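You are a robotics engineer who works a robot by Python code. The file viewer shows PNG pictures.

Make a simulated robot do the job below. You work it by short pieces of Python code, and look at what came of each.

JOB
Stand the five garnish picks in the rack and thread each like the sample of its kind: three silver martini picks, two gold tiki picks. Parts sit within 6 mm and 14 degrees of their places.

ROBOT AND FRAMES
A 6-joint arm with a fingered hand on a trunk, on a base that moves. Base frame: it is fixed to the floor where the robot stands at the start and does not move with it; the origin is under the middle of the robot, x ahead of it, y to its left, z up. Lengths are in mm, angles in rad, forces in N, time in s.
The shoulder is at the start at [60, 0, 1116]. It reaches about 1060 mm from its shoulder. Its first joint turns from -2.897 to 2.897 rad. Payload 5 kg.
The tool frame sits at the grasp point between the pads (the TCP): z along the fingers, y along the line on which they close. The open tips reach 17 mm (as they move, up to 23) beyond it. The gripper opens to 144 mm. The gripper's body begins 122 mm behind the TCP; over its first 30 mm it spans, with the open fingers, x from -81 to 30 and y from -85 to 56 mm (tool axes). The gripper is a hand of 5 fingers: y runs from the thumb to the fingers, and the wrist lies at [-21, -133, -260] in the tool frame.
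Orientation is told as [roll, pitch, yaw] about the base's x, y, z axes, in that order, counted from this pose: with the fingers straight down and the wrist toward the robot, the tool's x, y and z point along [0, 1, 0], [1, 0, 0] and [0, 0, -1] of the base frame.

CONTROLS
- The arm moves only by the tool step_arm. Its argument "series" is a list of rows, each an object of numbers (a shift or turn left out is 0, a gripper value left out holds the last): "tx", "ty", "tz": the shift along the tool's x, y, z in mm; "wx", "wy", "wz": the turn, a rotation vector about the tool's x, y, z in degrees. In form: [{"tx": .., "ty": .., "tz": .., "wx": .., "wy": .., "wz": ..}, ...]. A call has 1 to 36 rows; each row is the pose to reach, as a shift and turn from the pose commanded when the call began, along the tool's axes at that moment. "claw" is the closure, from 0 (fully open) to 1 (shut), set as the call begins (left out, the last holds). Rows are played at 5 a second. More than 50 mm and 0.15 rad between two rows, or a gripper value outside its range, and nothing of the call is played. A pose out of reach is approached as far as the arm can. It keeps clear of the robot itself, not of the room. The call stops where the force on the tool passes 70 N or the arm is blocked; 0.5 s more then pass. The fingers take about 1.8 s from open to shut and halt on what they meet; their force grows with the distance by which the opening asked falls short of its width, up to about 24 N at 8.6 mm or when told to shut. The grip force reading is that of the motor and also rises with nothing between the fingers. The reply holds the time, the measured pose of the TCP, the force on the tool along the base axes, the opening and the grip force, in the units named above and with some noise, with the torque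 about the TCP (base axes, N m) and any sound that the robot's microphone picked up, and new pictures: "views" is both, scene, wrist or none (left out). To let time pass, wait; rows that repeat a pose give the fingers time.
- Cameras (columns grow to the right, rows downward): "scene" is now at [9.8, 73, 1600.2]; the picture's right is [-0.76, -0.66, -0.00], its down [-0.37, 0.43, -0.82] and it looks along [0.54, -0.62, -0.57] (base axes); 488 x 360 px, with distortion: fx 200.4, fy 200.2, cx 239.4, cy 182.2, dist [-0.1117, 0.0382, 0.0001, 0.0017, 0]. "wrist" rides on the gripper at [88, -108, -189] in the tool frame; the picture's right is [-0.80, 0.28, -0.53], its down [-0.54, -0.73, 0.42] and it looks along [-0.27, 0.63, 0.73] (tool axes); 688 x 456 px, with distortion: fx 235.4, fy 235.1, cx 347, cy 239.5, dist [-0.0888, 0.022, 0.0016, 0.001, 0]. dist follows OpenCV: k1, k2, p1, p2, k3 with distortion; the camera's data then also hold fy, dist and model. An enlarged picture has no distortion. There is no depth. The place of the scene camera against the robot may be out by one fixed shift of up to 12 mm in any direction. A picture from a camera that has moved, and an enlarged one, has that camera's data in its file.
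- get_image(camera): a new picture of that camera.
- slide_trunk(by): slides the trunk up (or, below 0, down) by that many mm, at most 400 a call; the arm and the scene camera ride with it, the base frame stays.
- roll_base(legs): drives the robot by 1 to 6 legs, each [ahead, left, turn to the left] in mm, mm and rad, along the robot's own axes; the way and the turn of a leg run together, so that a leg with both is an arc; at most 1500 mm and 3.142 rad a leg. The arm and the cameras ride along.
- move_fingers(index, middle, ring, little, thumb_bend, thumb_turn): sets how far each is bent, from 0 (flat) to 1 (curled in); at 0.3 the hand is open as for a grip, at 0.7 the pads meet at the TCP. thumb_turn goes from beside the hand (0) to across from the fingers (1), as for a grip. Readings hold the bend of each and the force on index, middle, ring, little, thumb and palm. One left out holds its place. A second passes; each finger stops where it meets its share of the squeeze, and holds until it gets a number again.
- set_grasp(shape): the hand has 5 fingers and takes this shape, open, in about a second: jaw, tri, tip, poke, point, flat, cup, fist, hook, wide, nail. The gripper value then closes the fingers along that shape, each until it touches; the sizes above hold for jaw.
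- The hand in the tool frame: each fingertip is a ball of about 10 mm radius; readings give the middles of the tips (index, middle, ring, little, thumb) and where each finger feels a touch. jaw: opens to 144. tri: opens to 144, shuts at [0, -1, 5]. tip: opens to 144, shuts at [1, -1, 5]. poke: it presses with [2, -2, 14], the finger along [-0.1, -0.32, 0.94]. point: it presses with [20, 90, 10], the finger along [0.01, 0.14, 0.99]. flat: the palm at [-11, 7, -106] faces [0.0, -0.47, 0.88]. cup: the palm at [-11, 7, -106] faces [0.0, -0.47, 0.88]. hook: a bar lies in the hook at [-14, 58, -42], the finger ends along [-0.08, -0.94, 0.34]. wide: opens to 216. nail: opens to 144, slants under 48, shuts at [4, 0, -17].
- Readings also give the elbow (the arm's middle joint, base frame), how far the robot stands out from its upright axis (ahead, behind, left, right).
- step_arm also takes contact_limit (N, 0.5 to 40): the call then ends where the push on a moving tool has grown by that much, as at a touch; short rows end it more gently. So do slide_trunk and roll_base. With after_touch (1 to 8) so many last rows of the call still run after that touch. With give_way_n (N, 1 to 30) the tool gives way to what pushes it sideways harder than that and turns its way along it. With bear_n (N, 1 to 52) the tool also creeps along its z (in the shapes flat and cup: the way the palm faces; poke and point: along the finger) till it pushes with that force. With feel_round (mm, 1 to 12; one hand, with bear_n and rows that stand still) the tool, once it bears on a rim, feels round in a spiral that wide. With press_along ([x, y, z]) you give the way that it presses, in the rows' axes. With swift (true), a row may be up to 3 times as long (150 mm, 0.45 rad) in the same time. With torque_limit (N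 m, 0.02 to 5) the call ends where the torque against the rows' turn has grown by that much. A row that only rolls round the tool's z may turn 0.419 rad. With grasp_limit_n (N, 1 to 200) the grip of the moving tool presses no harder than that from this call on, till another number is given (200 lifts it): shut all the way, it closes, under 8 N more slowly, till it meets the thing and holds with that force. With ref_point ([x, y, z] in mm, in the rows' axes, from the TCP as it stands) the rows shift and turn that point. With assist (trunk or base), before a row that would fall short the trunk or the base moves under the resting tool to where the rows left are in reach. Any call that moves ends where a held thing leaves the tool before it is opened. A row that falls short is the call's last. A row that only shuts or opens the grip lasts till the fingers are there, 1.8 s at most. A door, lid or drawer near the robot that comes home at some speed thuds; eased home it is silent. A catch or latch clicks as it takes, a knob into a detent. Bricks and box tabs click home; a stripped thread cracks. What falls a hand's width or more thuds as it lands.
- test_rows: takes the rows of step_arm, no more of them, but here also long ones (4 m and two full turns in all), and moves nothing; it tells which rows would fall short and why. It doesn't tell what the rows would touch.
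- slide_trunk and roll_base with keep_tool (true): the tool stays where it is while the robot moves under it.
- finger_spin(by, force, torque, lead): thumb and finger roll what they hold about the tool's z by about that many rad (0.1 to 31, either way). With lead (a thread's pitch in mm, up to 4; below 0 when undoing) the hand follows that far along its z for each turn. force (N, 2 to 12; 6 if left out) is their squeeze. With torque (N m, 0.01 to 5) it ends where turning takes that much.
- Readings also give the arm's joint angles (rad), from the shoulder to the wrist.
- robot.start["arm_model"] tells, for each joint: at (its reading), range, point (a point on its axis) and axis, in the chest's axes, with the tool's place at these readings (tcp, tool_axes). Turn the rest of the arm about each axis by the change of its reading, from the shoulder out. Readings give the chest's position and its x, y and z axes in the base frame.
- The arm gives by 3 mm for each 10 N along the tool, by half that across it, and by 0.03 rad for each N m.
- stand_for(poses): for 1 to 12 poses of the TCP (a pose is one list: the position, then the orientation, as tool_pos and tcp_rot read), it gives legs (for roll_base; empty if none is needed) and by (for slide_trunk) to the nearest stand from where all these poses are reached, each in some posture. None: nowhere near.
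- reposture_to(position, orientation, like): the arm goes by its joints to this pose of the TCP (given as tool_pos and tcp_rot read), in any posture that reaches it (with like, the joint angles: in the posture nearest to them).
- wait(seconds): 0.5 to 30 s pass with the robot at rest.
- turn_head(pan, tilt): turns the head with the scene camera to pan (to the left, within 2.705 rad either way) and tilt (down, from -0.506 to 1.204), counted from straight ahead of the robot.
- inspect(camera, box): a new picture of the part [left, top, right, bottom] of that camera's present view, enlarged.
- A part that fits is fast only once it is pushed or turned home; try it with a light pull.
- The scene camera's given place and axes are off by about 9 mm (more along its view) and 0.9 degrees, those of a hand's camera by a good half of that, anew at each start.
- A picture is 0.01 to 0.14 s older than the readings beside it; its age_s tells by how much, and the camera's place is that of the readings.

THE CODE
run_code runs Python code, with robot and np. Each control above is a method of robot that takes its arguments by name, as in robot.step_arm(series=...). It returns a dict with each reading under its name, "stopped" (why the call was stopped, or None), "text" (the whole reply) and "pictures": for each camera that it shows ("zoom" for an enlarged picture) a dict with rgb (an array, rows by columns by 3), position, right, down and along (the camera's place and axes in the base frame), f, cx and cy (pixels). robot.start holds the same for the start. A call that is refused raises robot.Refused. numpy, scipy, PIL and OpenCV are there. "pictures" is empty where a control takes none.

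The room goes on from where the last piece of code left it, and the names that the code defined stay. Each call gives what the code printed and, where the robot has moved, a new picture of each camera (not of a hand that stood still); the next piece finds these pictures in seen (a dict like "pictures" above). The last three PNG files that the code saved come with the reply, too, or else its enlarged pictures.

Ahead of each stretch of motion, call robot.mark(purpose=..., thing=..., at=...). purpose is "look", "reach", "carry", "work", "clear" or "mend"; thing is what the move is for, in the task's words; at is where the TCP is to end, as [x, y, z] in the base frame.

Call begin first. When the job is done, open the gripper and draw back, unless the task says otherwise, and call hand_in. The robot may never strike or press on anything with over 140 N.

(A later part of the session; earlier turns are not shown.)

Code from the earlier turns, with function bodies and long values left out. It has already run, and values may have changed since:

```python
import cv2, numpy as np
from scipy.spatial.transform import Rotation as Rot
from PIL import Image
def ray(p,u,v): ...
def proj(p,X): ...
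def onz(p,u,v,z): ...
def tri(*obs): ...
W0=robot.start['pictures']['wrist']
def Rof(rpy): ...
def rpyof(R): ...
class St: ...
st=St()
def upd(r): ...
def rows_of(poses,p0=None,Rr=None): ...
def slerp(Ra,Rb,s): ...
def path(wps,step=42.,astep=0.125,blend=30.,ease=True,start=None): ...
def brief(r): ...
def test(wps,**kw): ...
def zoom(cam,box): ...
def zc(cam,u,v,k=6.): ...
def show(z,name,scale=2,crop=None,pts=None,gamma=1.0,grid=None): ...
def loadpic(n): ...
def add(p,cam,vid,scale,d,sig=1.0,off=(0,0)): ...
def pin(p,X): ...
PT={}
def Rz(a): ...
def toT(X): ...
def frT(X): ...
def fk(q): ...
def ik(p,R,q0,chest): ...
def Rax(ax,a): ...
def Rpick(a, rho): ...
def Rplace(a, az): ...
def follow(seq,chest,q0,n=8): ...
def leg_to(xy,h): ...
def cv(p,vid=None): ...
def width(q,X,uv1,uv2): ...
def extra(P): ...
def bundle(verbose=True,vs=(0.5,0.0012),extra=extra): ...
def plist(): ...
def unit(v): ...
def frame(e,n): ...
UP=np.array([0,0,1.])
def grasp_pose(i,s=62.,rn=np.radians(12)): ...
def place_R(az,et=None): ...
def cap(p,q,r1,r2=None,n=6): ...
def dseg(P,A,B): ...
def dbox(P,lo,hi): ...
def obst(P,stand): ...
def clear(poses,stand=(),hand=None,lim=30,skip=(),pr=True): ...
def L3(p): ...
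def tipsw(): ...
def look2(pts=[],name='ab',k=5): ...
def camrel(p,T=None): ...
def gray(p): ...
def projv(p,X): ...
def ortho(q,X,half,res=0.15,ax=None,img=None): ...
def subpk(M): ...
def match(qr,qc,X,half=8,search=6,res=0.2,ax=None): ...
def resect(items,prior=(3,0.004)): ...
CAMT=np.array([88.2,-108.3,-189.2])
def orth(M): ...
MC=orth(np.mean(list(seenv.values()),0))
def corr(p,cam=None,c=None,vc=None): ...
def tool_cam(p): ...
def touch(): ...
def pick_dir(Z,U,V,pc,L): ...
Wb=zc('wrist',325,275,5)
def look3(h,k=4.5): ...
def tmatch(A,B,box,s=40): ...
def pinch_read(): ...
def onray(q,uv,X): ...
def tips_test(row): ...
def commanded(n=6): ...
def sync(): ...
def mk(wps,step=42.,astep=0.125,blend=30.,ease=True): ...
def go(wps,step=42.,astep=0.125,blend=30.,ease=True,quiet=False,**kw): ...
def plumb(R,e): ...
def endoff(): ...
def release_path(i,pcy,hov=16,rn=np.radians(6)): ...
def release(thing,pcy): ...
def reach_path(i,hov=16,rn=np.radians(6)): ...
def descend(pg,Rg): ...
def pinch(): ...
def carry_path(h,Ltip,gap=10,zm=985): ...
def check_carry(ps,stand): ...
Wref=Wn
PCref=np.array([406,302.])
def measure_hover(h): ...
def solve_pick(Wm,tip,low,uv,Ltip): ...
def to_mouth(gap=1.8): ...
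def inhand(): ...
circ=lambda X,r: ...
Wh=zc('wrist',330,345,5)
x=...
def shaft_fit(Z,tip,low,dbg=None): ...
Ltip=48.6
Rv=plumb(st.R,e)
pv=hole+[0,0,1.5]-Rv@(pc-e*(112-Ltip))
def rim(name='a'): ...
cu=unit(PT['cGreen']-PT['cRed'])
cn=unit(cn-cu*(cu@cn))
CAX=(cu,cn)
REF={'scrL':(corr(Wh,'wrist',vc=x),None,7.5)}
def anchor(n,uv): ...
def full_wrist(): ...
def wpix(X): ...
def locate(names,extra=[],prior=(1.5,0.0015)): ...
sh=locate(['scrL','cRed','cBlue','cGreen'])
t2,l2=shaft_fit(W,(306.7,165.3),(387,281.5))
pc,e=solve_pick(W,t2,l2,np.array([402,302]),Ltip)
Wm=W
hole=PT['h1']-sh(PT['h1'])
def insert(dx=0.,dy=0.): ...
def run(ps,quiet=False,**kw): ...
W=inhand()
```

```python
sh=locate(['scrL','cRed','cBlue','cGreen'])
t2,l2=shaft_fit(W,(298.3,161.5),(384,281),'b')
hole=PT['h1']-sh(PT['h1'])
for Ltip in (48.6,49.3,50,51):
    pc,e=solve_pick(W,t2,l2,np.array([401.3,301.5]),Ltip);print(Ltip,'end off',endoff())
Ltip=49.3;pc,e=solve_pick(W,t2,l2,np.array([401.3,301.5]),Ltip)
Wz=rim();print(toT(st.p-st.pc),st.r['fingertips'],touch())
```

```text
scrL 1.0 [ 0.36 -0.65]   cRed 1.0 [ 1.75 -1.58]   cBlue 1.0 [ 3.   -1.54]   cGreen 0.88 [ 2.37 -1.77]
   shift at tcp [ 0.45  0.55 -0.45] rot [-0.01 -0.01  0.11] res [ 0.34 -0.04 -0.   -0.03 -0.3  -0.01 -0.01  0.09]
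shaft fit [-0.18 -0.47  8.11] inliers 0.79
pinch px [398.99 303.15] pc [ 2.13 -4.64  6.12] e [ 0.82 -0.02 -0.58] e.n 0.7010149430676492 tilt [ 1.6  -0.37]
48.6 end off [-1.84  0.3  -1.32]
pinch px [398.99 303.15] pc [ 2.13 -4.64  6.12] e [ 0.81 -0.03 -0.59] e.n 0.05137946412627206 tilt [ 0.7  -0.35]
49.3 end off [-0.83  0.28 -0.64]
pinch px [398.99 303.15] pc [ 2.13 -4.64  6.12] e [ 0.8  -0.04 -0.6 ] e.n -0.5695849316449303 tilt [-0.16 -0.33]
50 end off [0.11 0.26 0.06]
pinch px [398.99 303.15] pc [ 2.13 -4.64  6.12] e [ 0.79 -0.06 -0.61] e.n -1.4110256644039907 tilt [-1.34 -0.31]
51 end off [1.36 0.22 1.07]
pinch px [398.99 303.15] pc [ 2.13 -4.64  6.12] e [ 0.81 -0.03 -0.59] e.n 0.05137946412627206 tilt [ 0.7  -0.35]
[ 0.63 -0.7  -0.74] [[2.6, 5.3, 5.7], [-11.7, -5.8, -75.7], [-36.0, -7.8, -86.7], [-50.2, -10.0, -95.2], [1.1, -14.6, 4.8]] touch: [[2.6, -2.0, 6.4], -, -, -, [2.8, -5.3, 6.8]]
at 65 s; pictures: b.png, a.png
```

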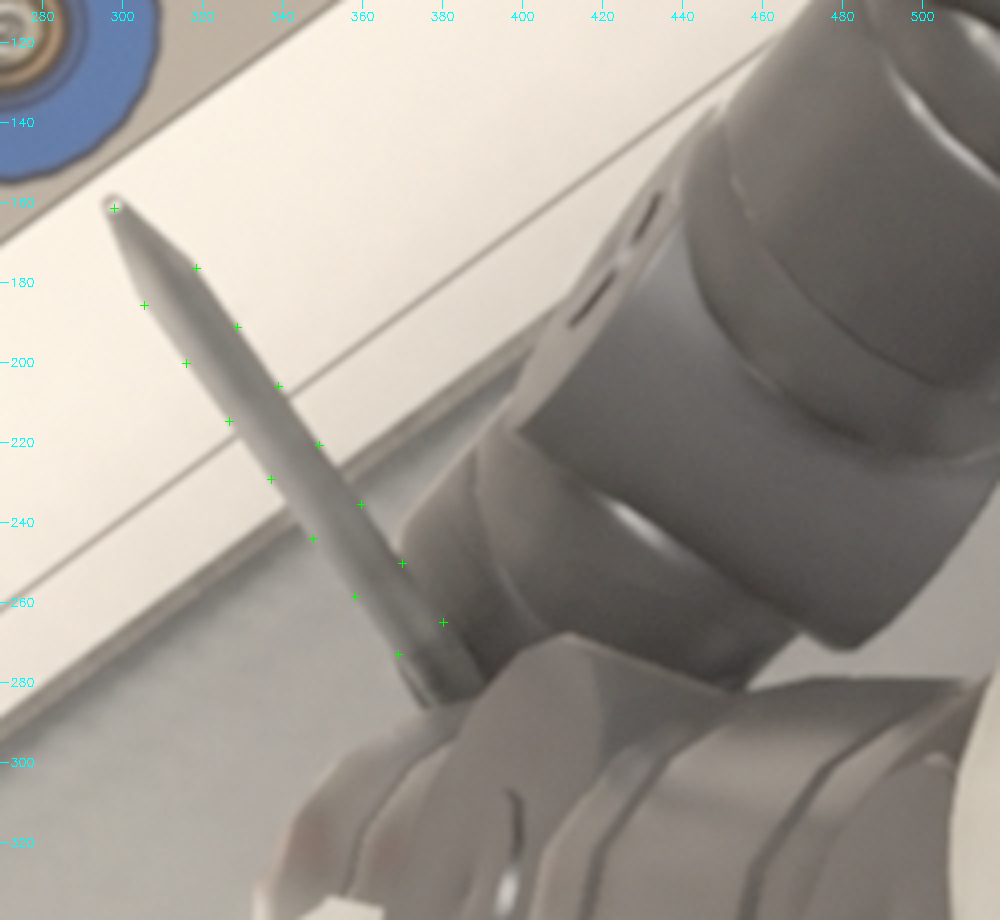

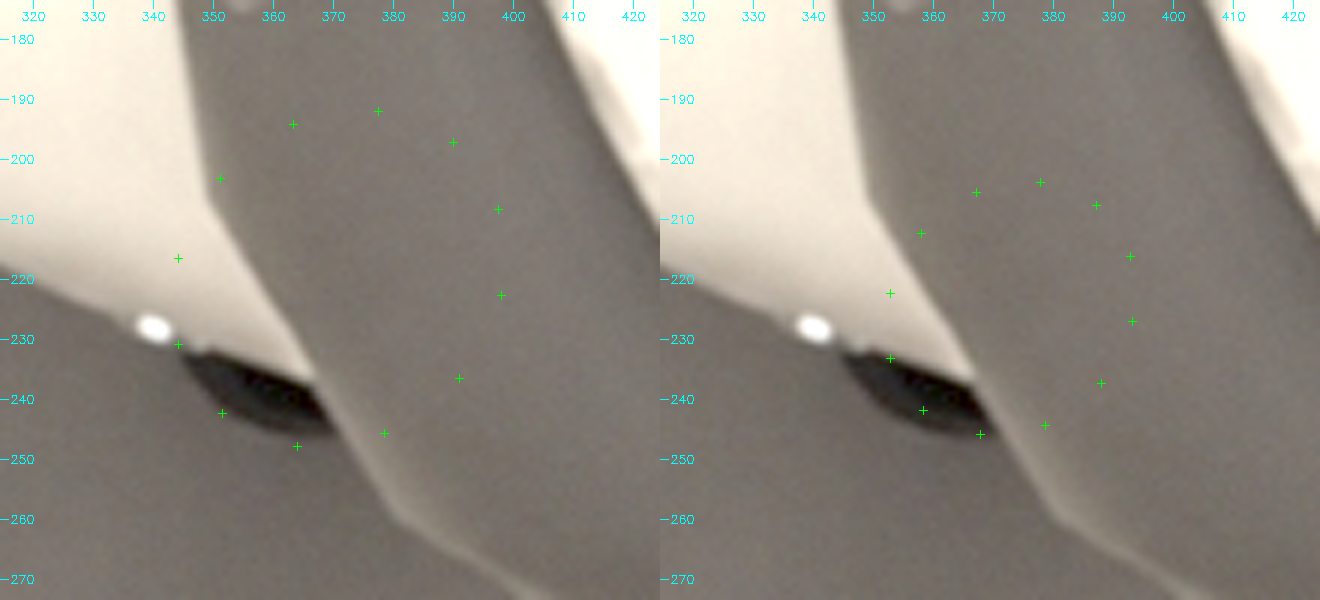

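```python
t5,l5=shaft_fit(Wb,(340.5,144.5),(401,274))
q=tool_cam(Wb);pts=[]
d=unit(l5-t5);p=t5+d*(d@(np.array([412,291.])-t5));pc5=onray(q,p,np.array([0.55,-1.1,6.2]))
ims=[]
for L in (50.75,52,53):
    e5=pick_dir(Wb,t5[0]*2+.5,t5[1]*2+.5,pc5,L);F=frame(e5,[0,1,0]);E=pc5-e5*(112-L)
    pts=[pin(q,E+e5*s+r_*(F[:,1]*np.cos(t)+F[:,2]*np.sin(t))) for t in np.linspace(0,2*np.pi,17) for s,r_ in ((1,4.5),)]
    ims.append(show(Wb,None,6,crop=(435,380,505,450),grid=10,gamma=0.7,pts=pts))
Image.fromarray(np.hstack(ims)).save('a.png')
```

```text
shaft fit [-1.13  2.16  6.51] inliers 0.64
at 65 s; pictures: a.png
```

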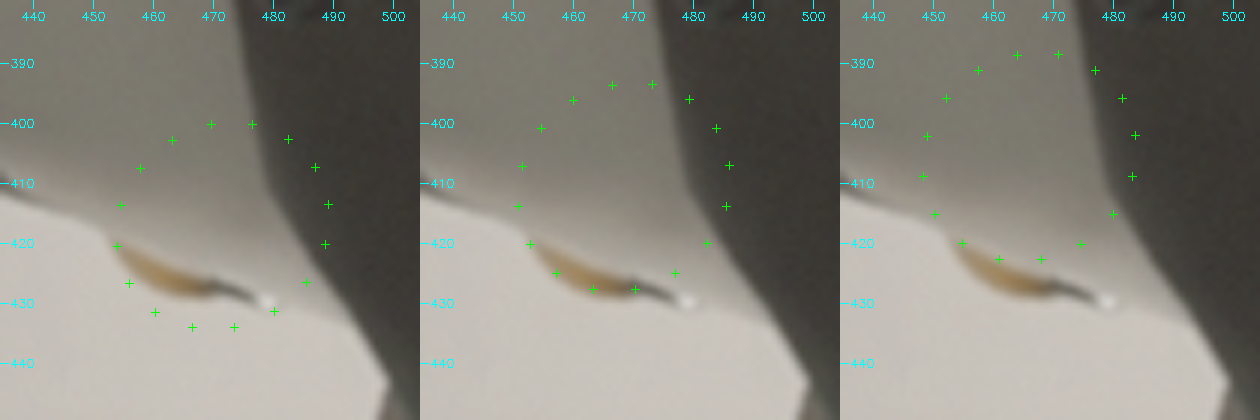

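```python
Ltip=51.3;pc,e=solve_pick(W,t2,l2,np.array([401.3,301.5]),Ltip);Wm=W;print(endoff())
BIAS=frT([1.0,-0.3,-1.1])   # true minus commanded when descending
Rv=plumb(st.R,e);pv=PT['h1']+[0,0,2.2]-Rv@(pc-e*(112-Ltip))-BIAS
print('cmd change',toT(pv-st.pc))
r=run([(st.pc+[0,0,2.5],st.Rc),(pv,Rv)])
W=inhand();sh=locate(['scrL','cRed','cBlue','cGreen']);hole=PT['h1']-sh(PT['h1'])
tp=pin(tool_cam(Wm),pc+e*Ltip);tp=tp+tmatch(Wm,W,(int(tp[0])-8,int(tp[1])-8,int(tp[0])+22,int(tp[1])+28),s=25)[0]
t2,l2=shaft_fit(W,tp,(384.5,281));pc,e=solve_pick(W,t2,l2,np.array([401.6,301.6]),Ltip);Wm=W;print('end off',endoff())
print('descending state',toT(st.pc+BIAS+st.R@(pc-e*(112-Ltip))-PT['h1']));Wz=rim()
```

```text
pinch px [398.99 303.15] pc [ 2.13 -4.64  6.12] e [ 0.79 -0.06 -0.61] e.n -1.6536844352427507 tilt [-1.67 -0.3 ]
[1.71 0.22 1.38]
cmd change [0.2  0.25 0.84]
t 65.6 pos [451.0, -542.4, 949.0] rot [0.911, 0.059, -1.077] F [-0.8, 1.0, -0.5] w 0.0 gf 3.3 ff [5.6, 0.0, 0.0, 0.0, 5.5, 0.0] stopped None
   err [-0.63  0.26 -1.19] [-0.1  -0.04 -0.03] touch: [[2.0, -1.3, 6.2], -, -, -, [3.4, -4.9, 7.4]]
thumb (array([0.45, 0.07], dtype=float32), 0.9481358528137207) tip (array([2.8 , 0.26]), 0.930653989315033)
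   scrL 1.0 [-0.23  4.24]   cRed 1.0 [0.63 2.5 ]   cBlue 1.0 [2.03 2.28]   cGreen 0.88 [1.52 2.05]
   shift at tcp [ 1.07 -0.31  0.03] rot [-0.03 -0.02  0.07] res [ 0.28 -0.04  0.01 -0.03 -0.3   0.01 -0.01  0.06]
shaft fit [ 0.23 -0.88  8.15] inliers 0.71
pinch px [399.15 303.3 ] pc [ 2.02 -4.56  6.28] e [ 0.78 -0.06 -0.62] e.n -1.6205614064213758 tilt [-0.46 -0.35]
end off [0.02 0.58 1.94]
descending state [0.57 0.36 2.  ]
at 66 s; pictures: scene, wrist, a.png
```

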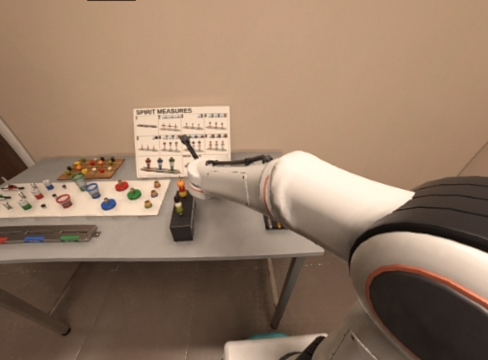

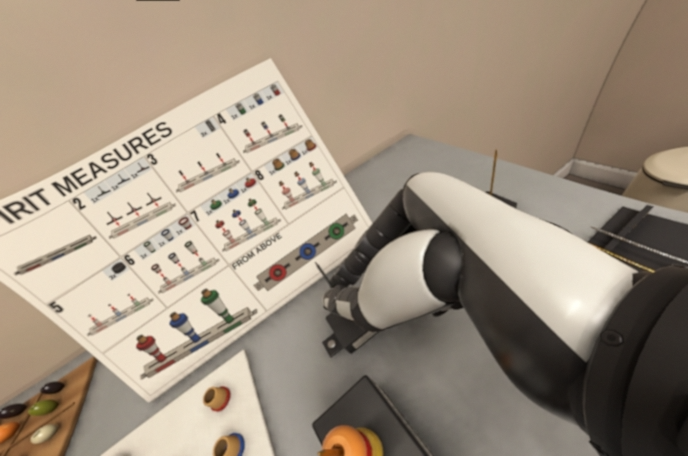

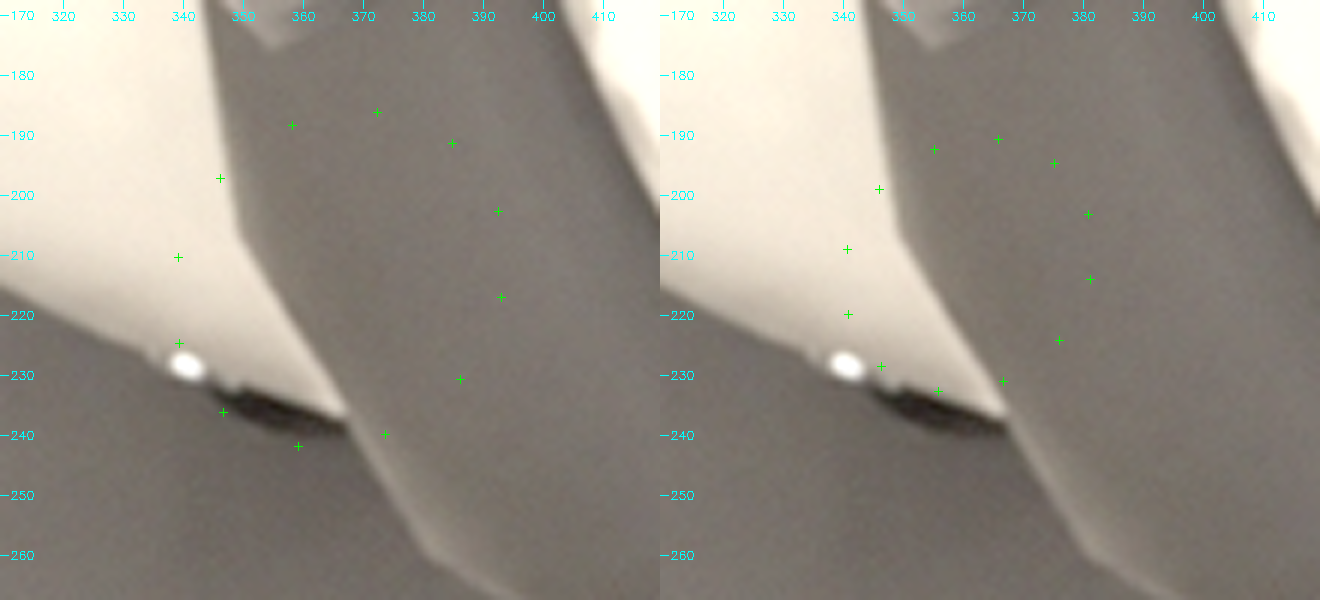

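```python
def insert(dx=0.,dy=0.,lim=3.0):
    z0=endoff()[2];p1=st.pc+frT([dx,dy,0])
    r=run([(p1+[0,0,-z0-d],st.Rc) for d in (-0.7,0.5,1.7,3,5,8,12,16,18.5,20.5,22)],contact_limit=lim,quiet=True);brief(r);print('end off',endoff());return r
r=insert(-0.4,-0.5);W=inhand();show(W,'a',2,grid=50,gamma=0.6,pts=[pin(tool_cam(W),pc+e*Ltip),pin(cv(W),PT['h1']+[0,0,93])])
```

```text
!! stopped in row 11: the force on the tool changed by as much as was asked; the commanded pose now lies on the row's line, as far along as the tool got
t 68.6 pos [452.8, -543.0, 928.2] rot [0.912, 0.057, -1.073] F [-1.1, 0.9, 2.1] w 0.0 gf 2.9 ff [5.4, 0.0, 0.0, 0.1, 6.1, 0.1] stopped stopped in row 11: the force on the tool changed by as much as was asked; the commanded pose now lies on the row's line, as far along as the tool got
end off [  2.01   0.32 -18.86]
thumb (array([-1.52, -0.11], dtype=float32), 0.9029083847999573) tip (array([-9.28, -8.66]), 0.9159883856773376)
at 69 s; pictures: scene, wrist, a.png
```

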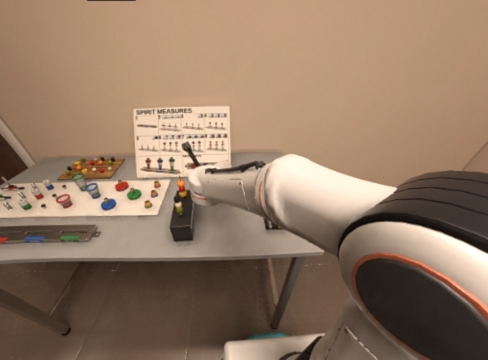

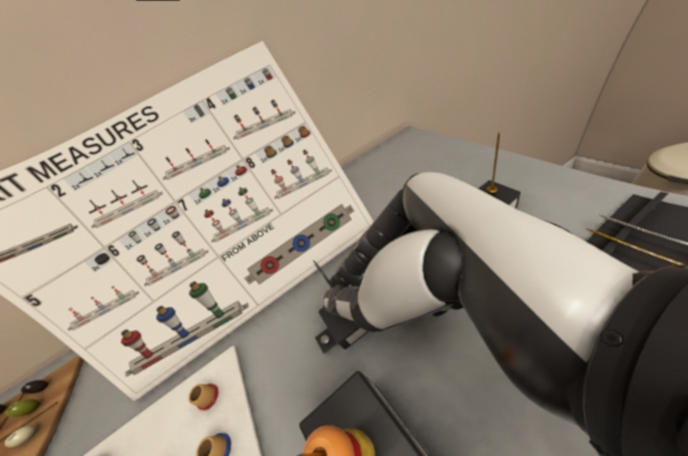

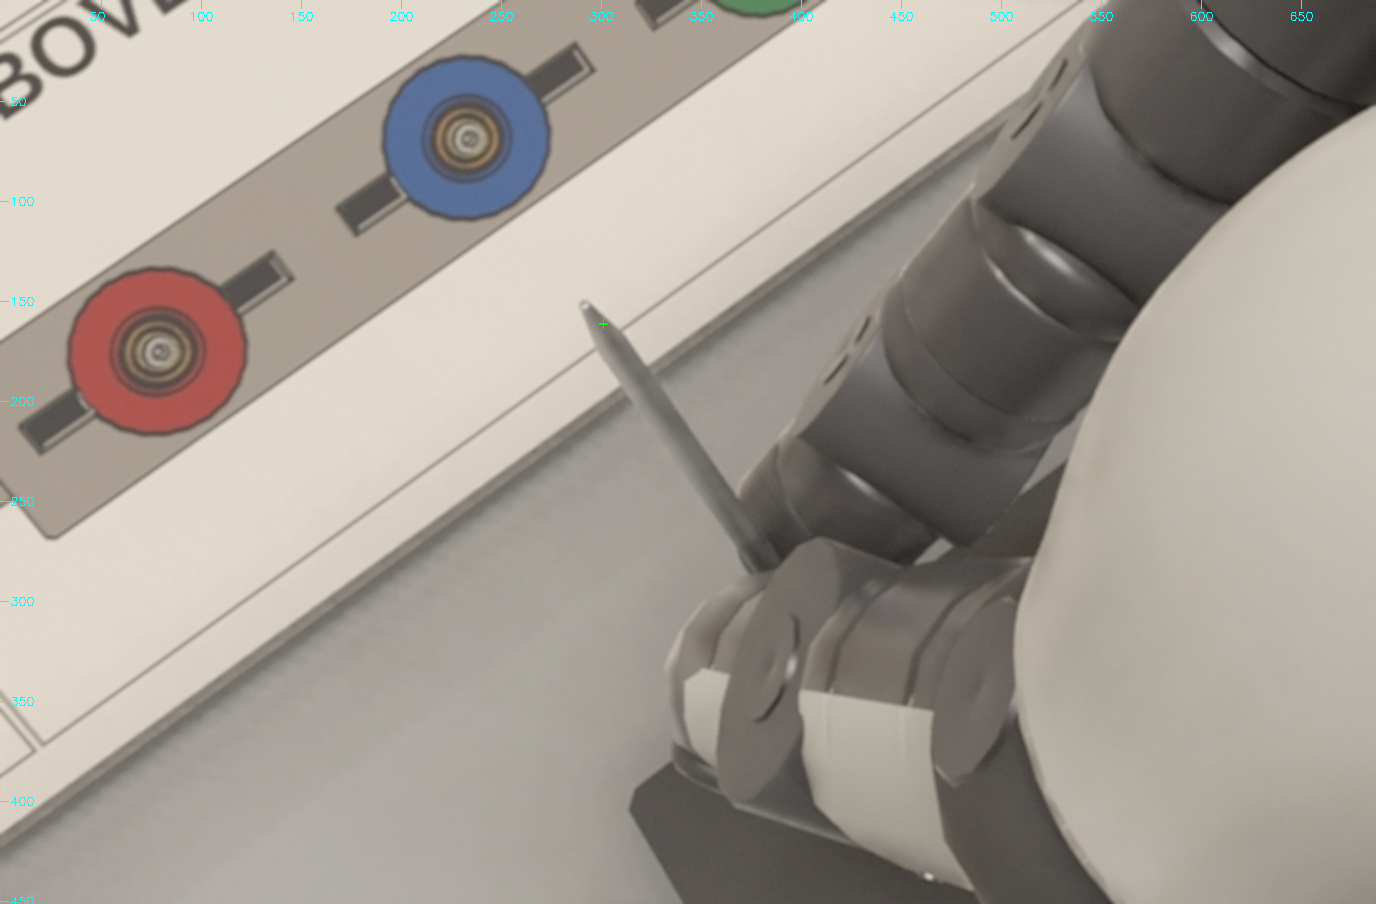

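```python
STAND=[5,1]
r=release('silver martini pick',pc[1])
Wr=zc('wrist',320,290,4);show(Wr,'c',2,grid=50,gamma=0.6,pts=[pin(cv(Wr),PT['h1']+[0,0,d]) for d in (0,14,93)])
PT['tip3']=PT['tip3']+frT([0,0.6,0]);PT['end3']=PT['end3']+frT([0,0.6,0])
def reach_path(i,hov=16,rn=np.radians(6),zm=985):
    pg,Rg=grasp_pose(i,rn=rn);pg=pg+[0,0,0.4]
    pm=0.45*st.pc+0.55*pg;pm[2]=zm
    return mk([(pm,slerp(st.Rc,Rg,0.5)),(pg+[0,0,hov+30],Rg),(pg+[0,0,hov],Rg)],step=36,astep=0.125,blend=25),pg,Rg
ps,pg,Rg=reach_path(3,rn=np.radians(5));clear(ps,STAND,lim=45);print(len(ps),robot.test_rows(series=rows_of(ps,st.pc,st.Rc))['text'].split('\n')[0])
```

```text
t 70.7 pos [424.3, -554.4, 940.0] rot [0.913, 0.057, -1.073] F [0.1, 0.7, 0.3] w 4.5 gf 0.1 ff [0.1, 0.0, 0.0, 0.1, 0.1, 0.0] stopped None
   err [ 0.25  1.12 -0.8 ] [-0.15 -0.15  0.19] None
   clear {'block': (40, 'thumb'), 'pick1': (32, 'thumb'), 'table': (24, 'index')}
16 every row is in reach
at 71 s; pictures: scene, wrist, c.png
```

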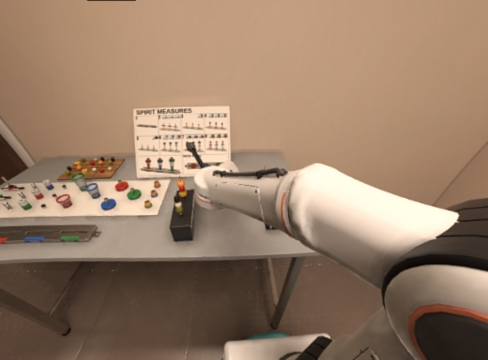

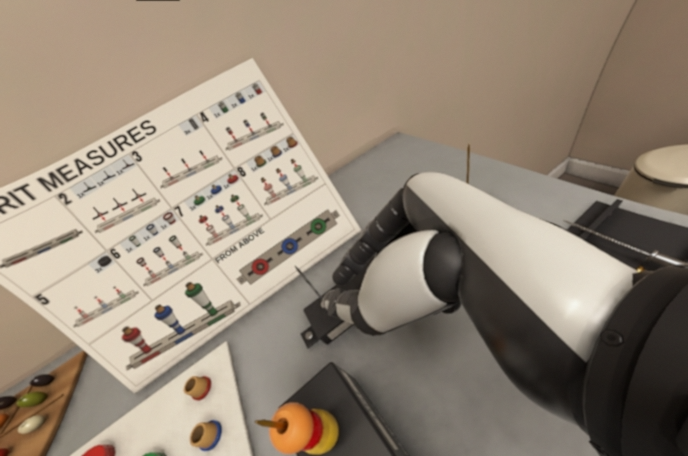

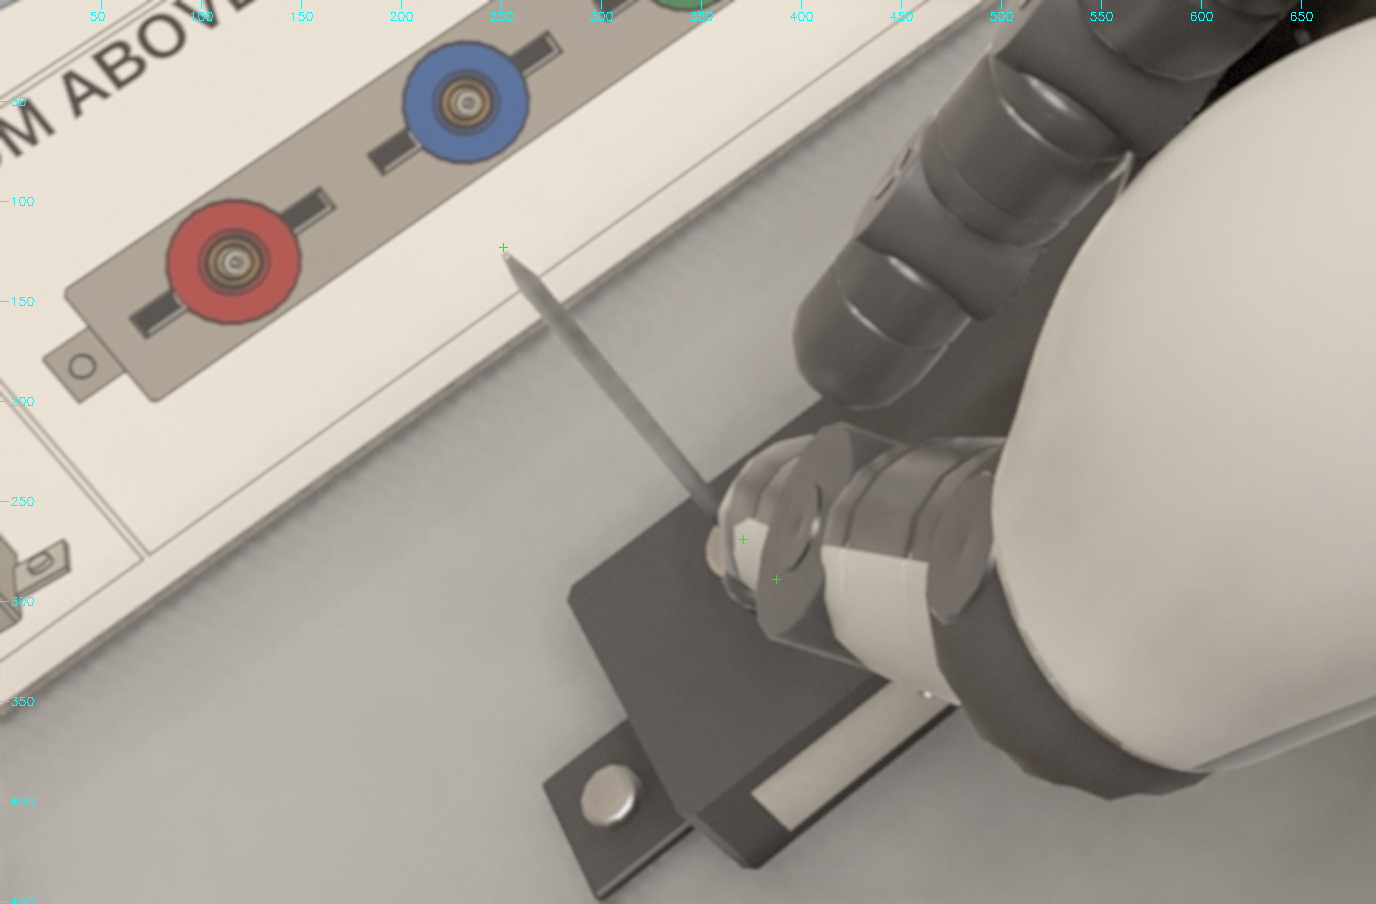

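```python
robot.mark(purpose='reach',thing='silver martini pick',at=L3(pg))
r=run(ps);Wv=zc('wrist',310,290,4);show(Wv,'c',2,grid=50,gamma=0.6,pts=[pin(cv(Wv),PT[n]) for n in ('tip3','tip2','tip1','c2','c1')])
if np.abs(toT(st.p-st.pc)).max()<2.5:
    def descend(pg,Rg):
        r=run([(pg+[0,0,d],Rg) for d in (11,6,2,-0.2)],contact_limit=4);print('   off',toT(st.p-pg),r['fingertips']);return r
    r=descend(pg,Rg)
Wa,Sg=look2([PT[n] for n in('tip3','c3','tip2','c2','end3')])
```

```text
t 74.4 pos [245.8, -787.5, 898.9] rot [-0.618, -0.015, -1.821] F [0.1, -0.3, -0.1] w 4.4 gf 0.1 ff [0.0, 0.0, 0.0, 0.0, 0.0, 0.1] stopped None
   err [-0.   -1.1   0.91] [-0.01 -0.12 -0.1 ] None
t 75.7 pos [246.4, -785.9, 883.0] rot [-0.62, -0.017, -1.821] F [0.1, 1.3, -0.1] w 4.4 gf 0.1 ff [0.0, 0.1, 0.0, 0.0, 0.0, 0.1] stopped None
   err [0.26 0.58 1.21] [-0.09  0.02 -0.11] None
   off [0.26 0.58 1.01] [[1.9, 13.4, 6.0], [-11.9, -5.0, -66.0], [-35.3, -10.2, -78.8], [-51.4, -12.7, -88.0], [-0.1, -14.8, 5.5]]
at 76 s; pictures: scene, wrist, c.png, a.png, b.png
```

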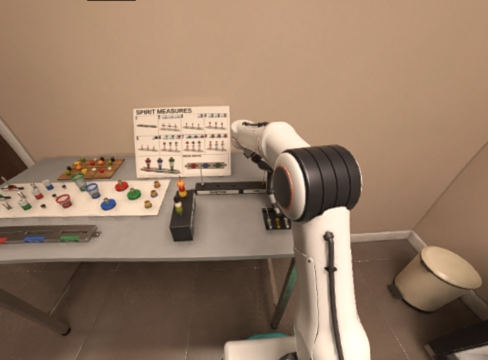

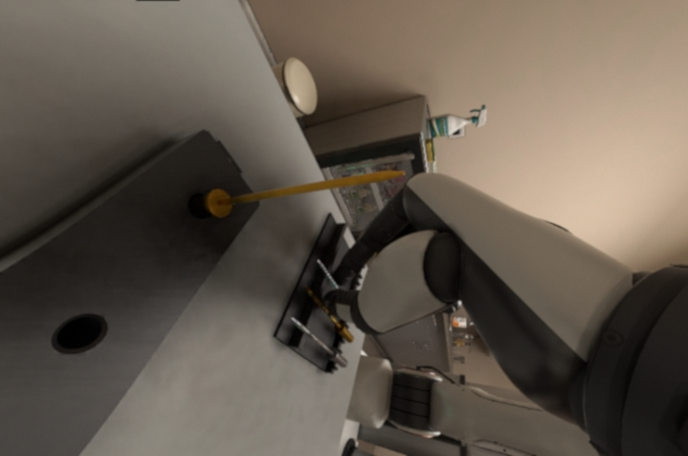

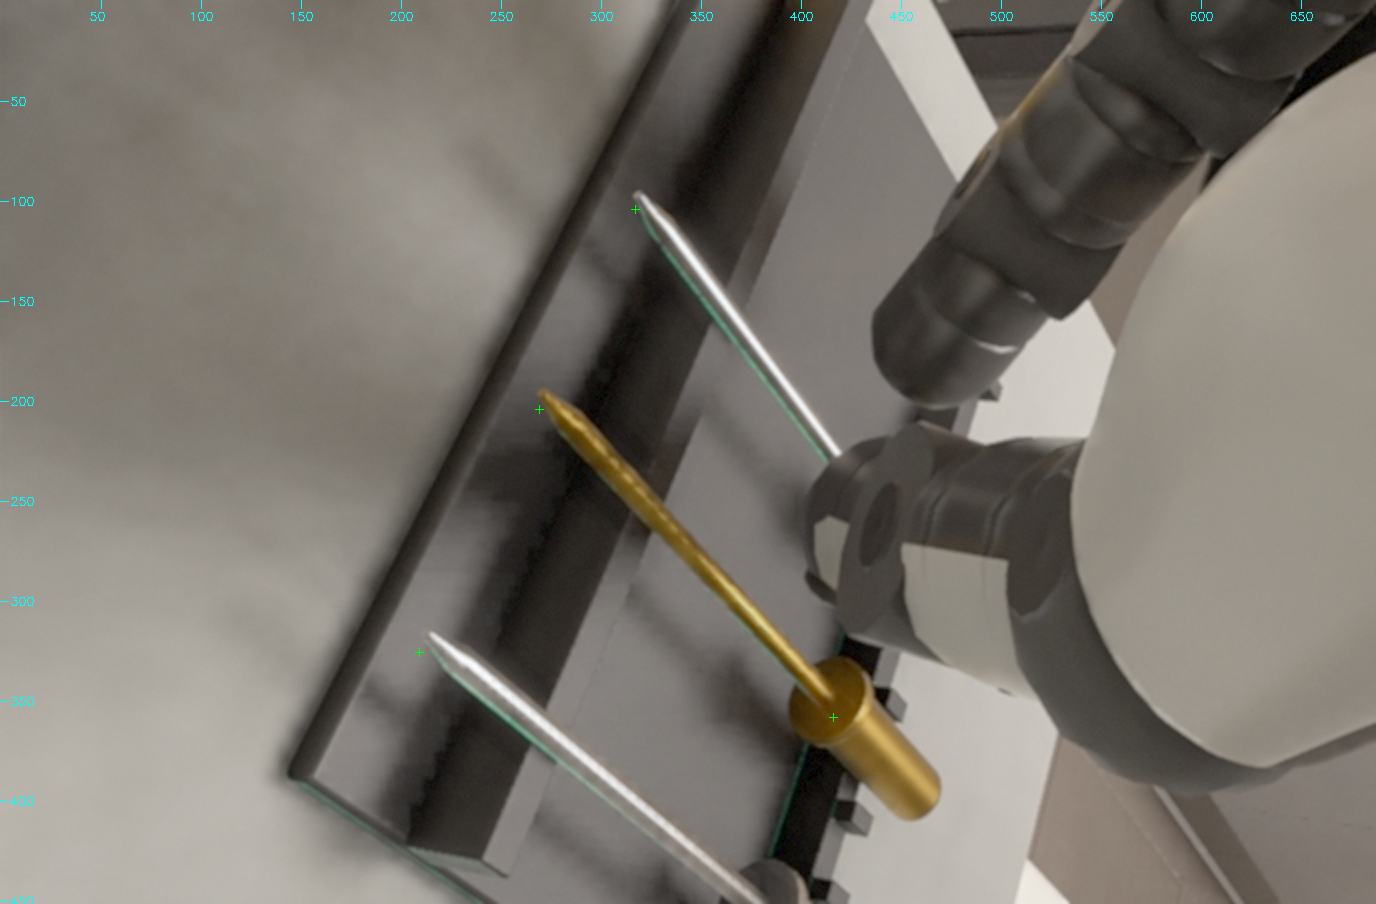

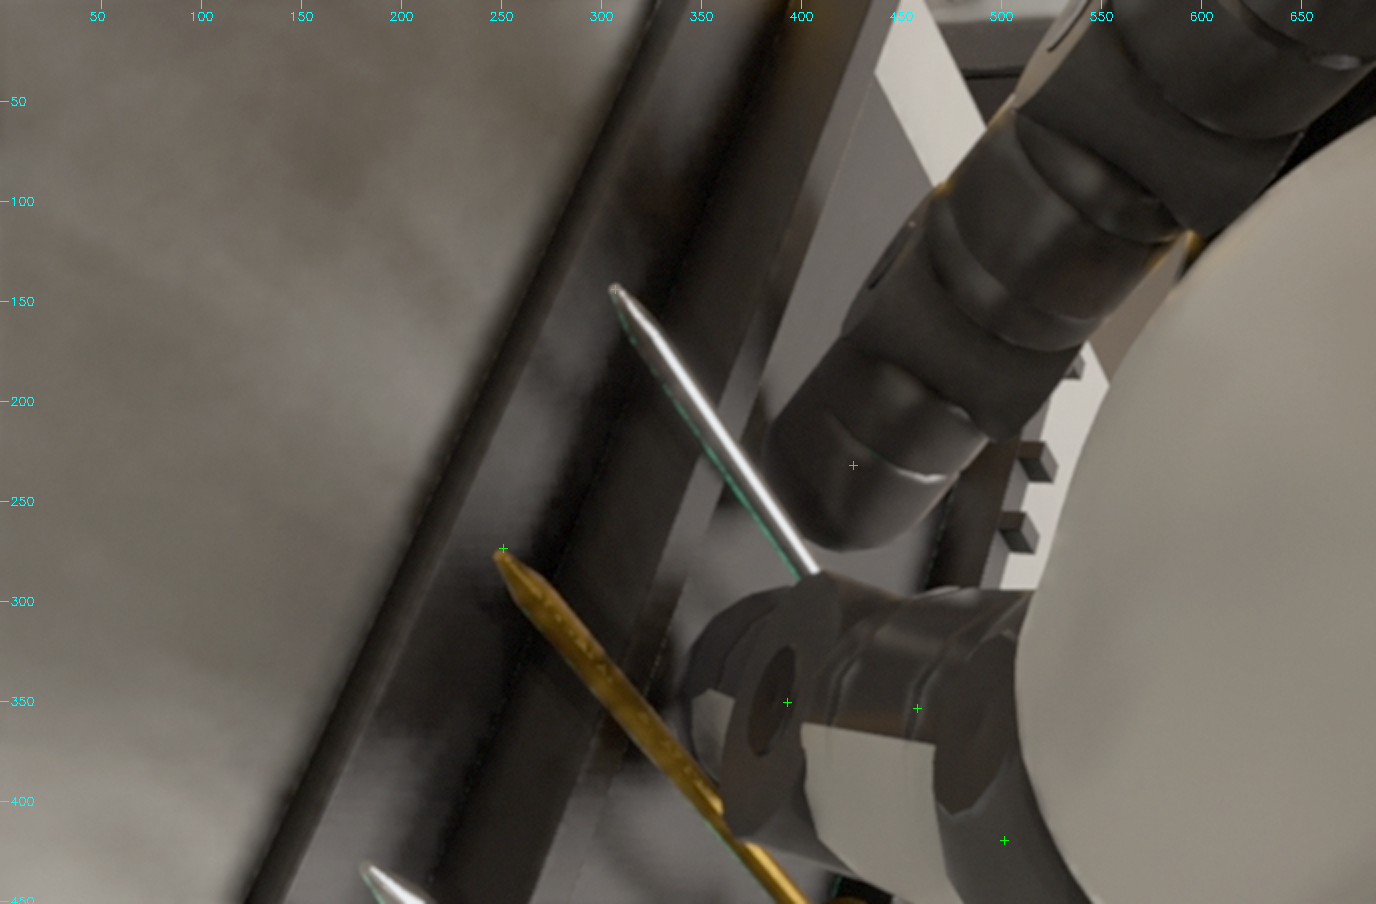

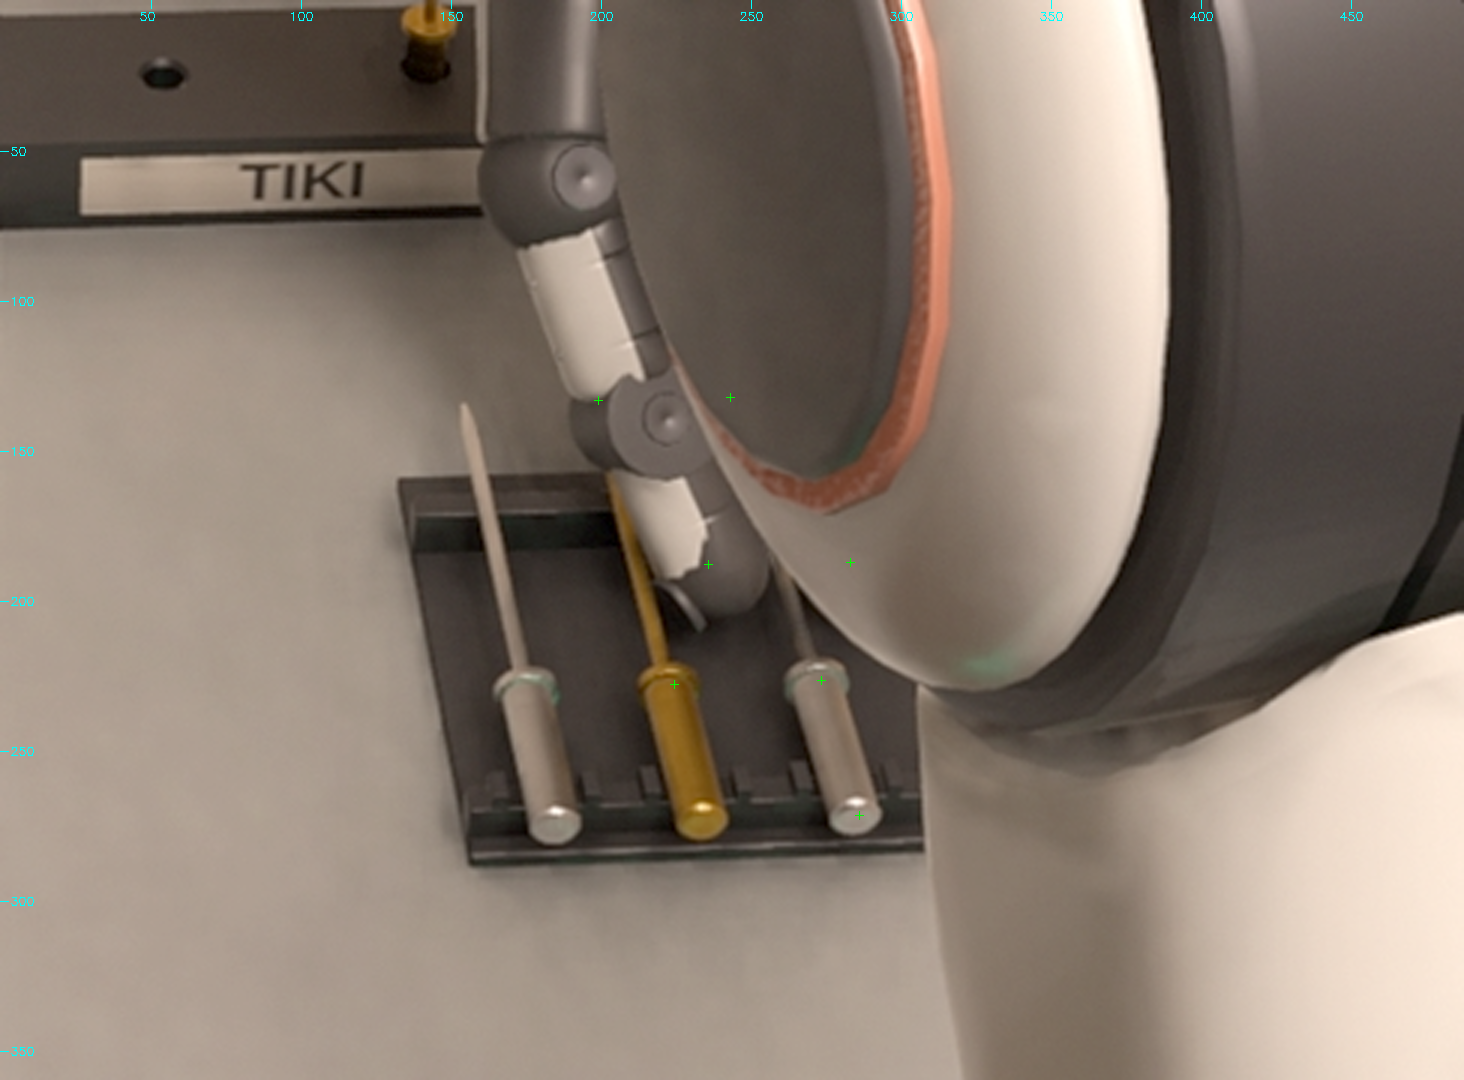

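```python
def pinch(dz=0.):
    p=st.pc+[0,0,dz];r=run([(p,st.Rc)]*2,claw=0.99,grasp_limit_n=4);print(r['fingertips']);return r
r=pinch(-0.5)
def pinch_px(Wm):
    a_,ma=tmatch(Wref,Wm,(345,325,380,392));b_,mb=tmatch(Wref,Wm,(394,205,474,268))
    uv=PCref+(a_+b_)/2;print('thumb',a_,round(ma,2),'index',b_,round(mb,2),'pinch px',uv,'read',pinch_read(),pin(tool_cam(Wm),pinch_read()));return uv
Wg=zc('wrist',325,275,5);uv=pinch_px(Wg);show(Wg,'a',4,crop=(270,110,520,340),grid=20,gamma=0.6,pts=[uv])
Wh=zc('wrist',85,333,5);show(Wh,'b',2,grid=50,gamma=0.6,pts=[pin(cv(Wh),X) for X in circ(PT['h4'],6)])
```

```text
t 77.0 pos [246.5, -785.9, 881.5] rot [-0.62, -0.017, -1.821] F [-0.4, 1.1, 1.9] w 0.1 gf 4.8 ff [5.5, 0.0, 0.1, 0.1, 5.2, 0.0] stopped None
   err [0.35 0.6  0.21] [-0.09  0.02 -0.11] touch: [[1.8, 0.8, 7.3], -, -, -, [1.7, -4.0, 6.3]]
[[3.2, 6.6, 6.8], [-11.5, -4.6, -76.8], [-35.3, -8.7, -87.0], [-52.1, -9.8, -94.3], [-1.4, -12.6, 5.1]]
thumb [ 1.33 -3.42] 0.69 index [  3.84 -10.72] 0.47 pinch px [408.58 294.93] read [ 1.33 -2.3   6.38] [405.   295.73]
at 77 s; pictures: scene, wrist, a.png, b.png
```

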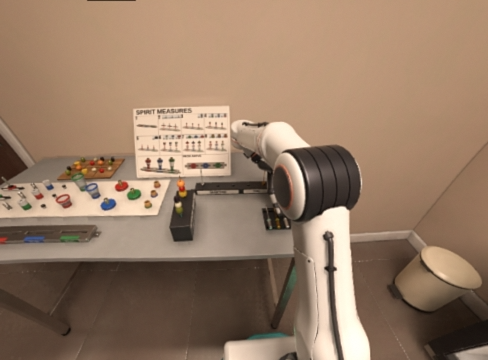

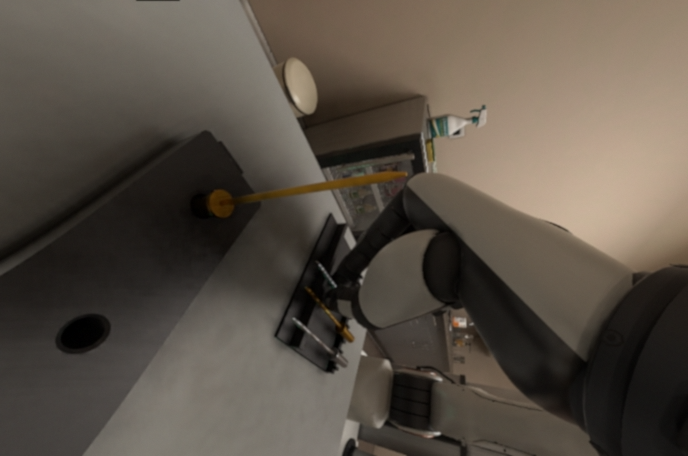

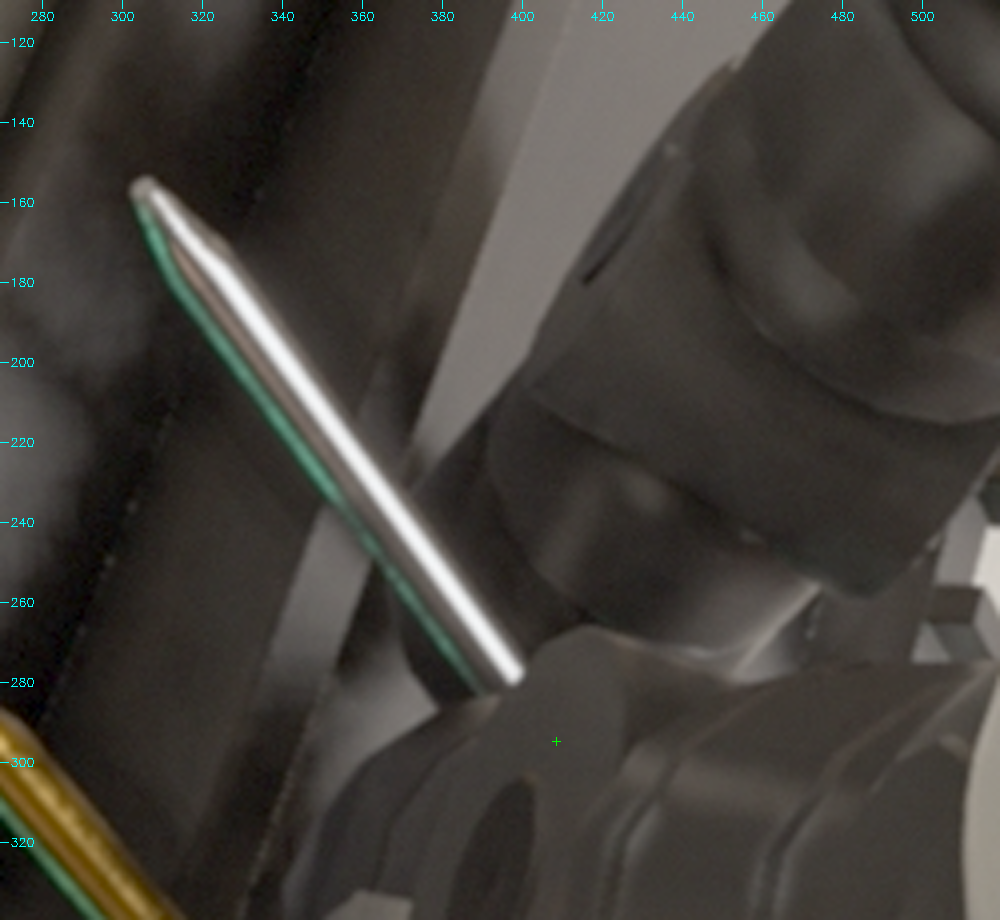

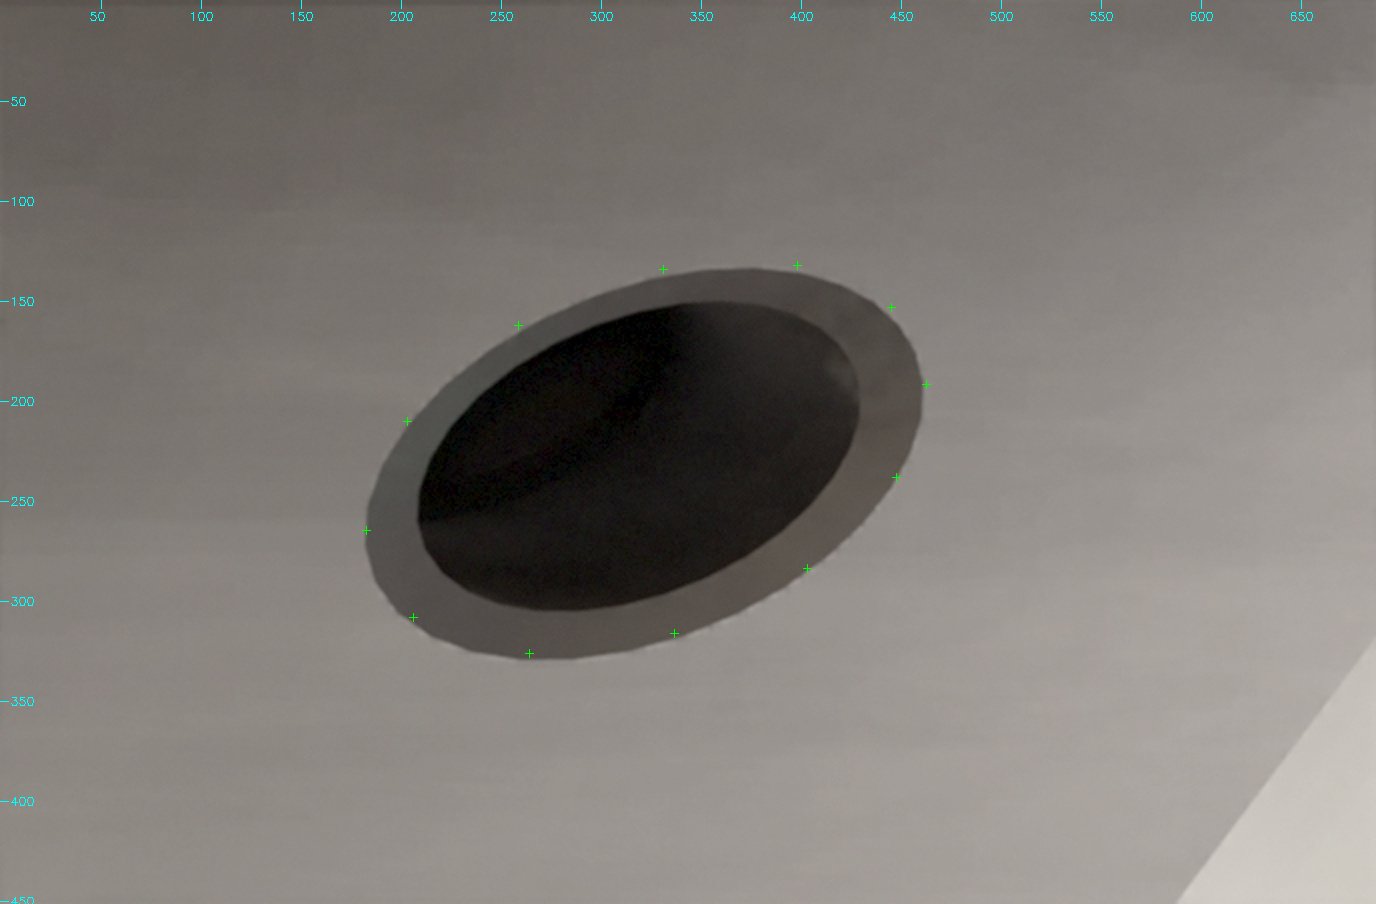

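```python
def Lgrasp(Wg,tip,low,uv,i):
    tip=np.array(tip,float);low=np.array(low,float);q=tool_cam(Wg);d=unit(low-tip);p=tip+d*(d@(uv-tip));pc=onray(q,p,pinch_read())
    o,d1=ray(q,*tip);_,d2=ray(q,*low);nrm=np.cross(d1,d2)
    up=st.R.T@unit(UP+frT([0.007,0,0]));e=unit(np.cross(nrm,up));e*=np.sign(e[0])
    L2=np.linalg.lstsq(np.array([e,-d1]).T,o-pc,rcond=None)[0][0]
    L1=(PT[f'tip{i}']-(st.p+st.R@pc))@unit(PT[f'tip{i}']-PT[f'end{i}'])
    X=onz(cv(Wg),*tip,876.4);L3=np.linalg.norm(X-(st.p+st.R@pc))
    print('pc',pc,'world',toT(st.p+st.R@pc),'e',e,'L',L1,L2,L3,'tip',toT(X));return pc,e,L1,L2,L3
res=Lgrasp(Wg,(305.5,156.5),(395,280.5),uv,3)
Ltip=49.5
ps,p2=carry_path(2,Ltip);check_carry(ps,STAND)
```

```text
pc [ 1.   -2.33  6.25] world [ 398.61 -716.91  875.79] e [ 0.82 -0.03 -0.58] L 48.99662316009577 48.845292435790874 50.057581337284155 tip [ 448.66 -716.55  876.4 ]
   clear {'table': (23, 'index'), 'pick1': (40, 'thumb')}
   clear {'rack': (10, 'pick'), 'table': (34, 'pick')}
16 every row is in reach
at 77 s; pictures: scene, wrist
```

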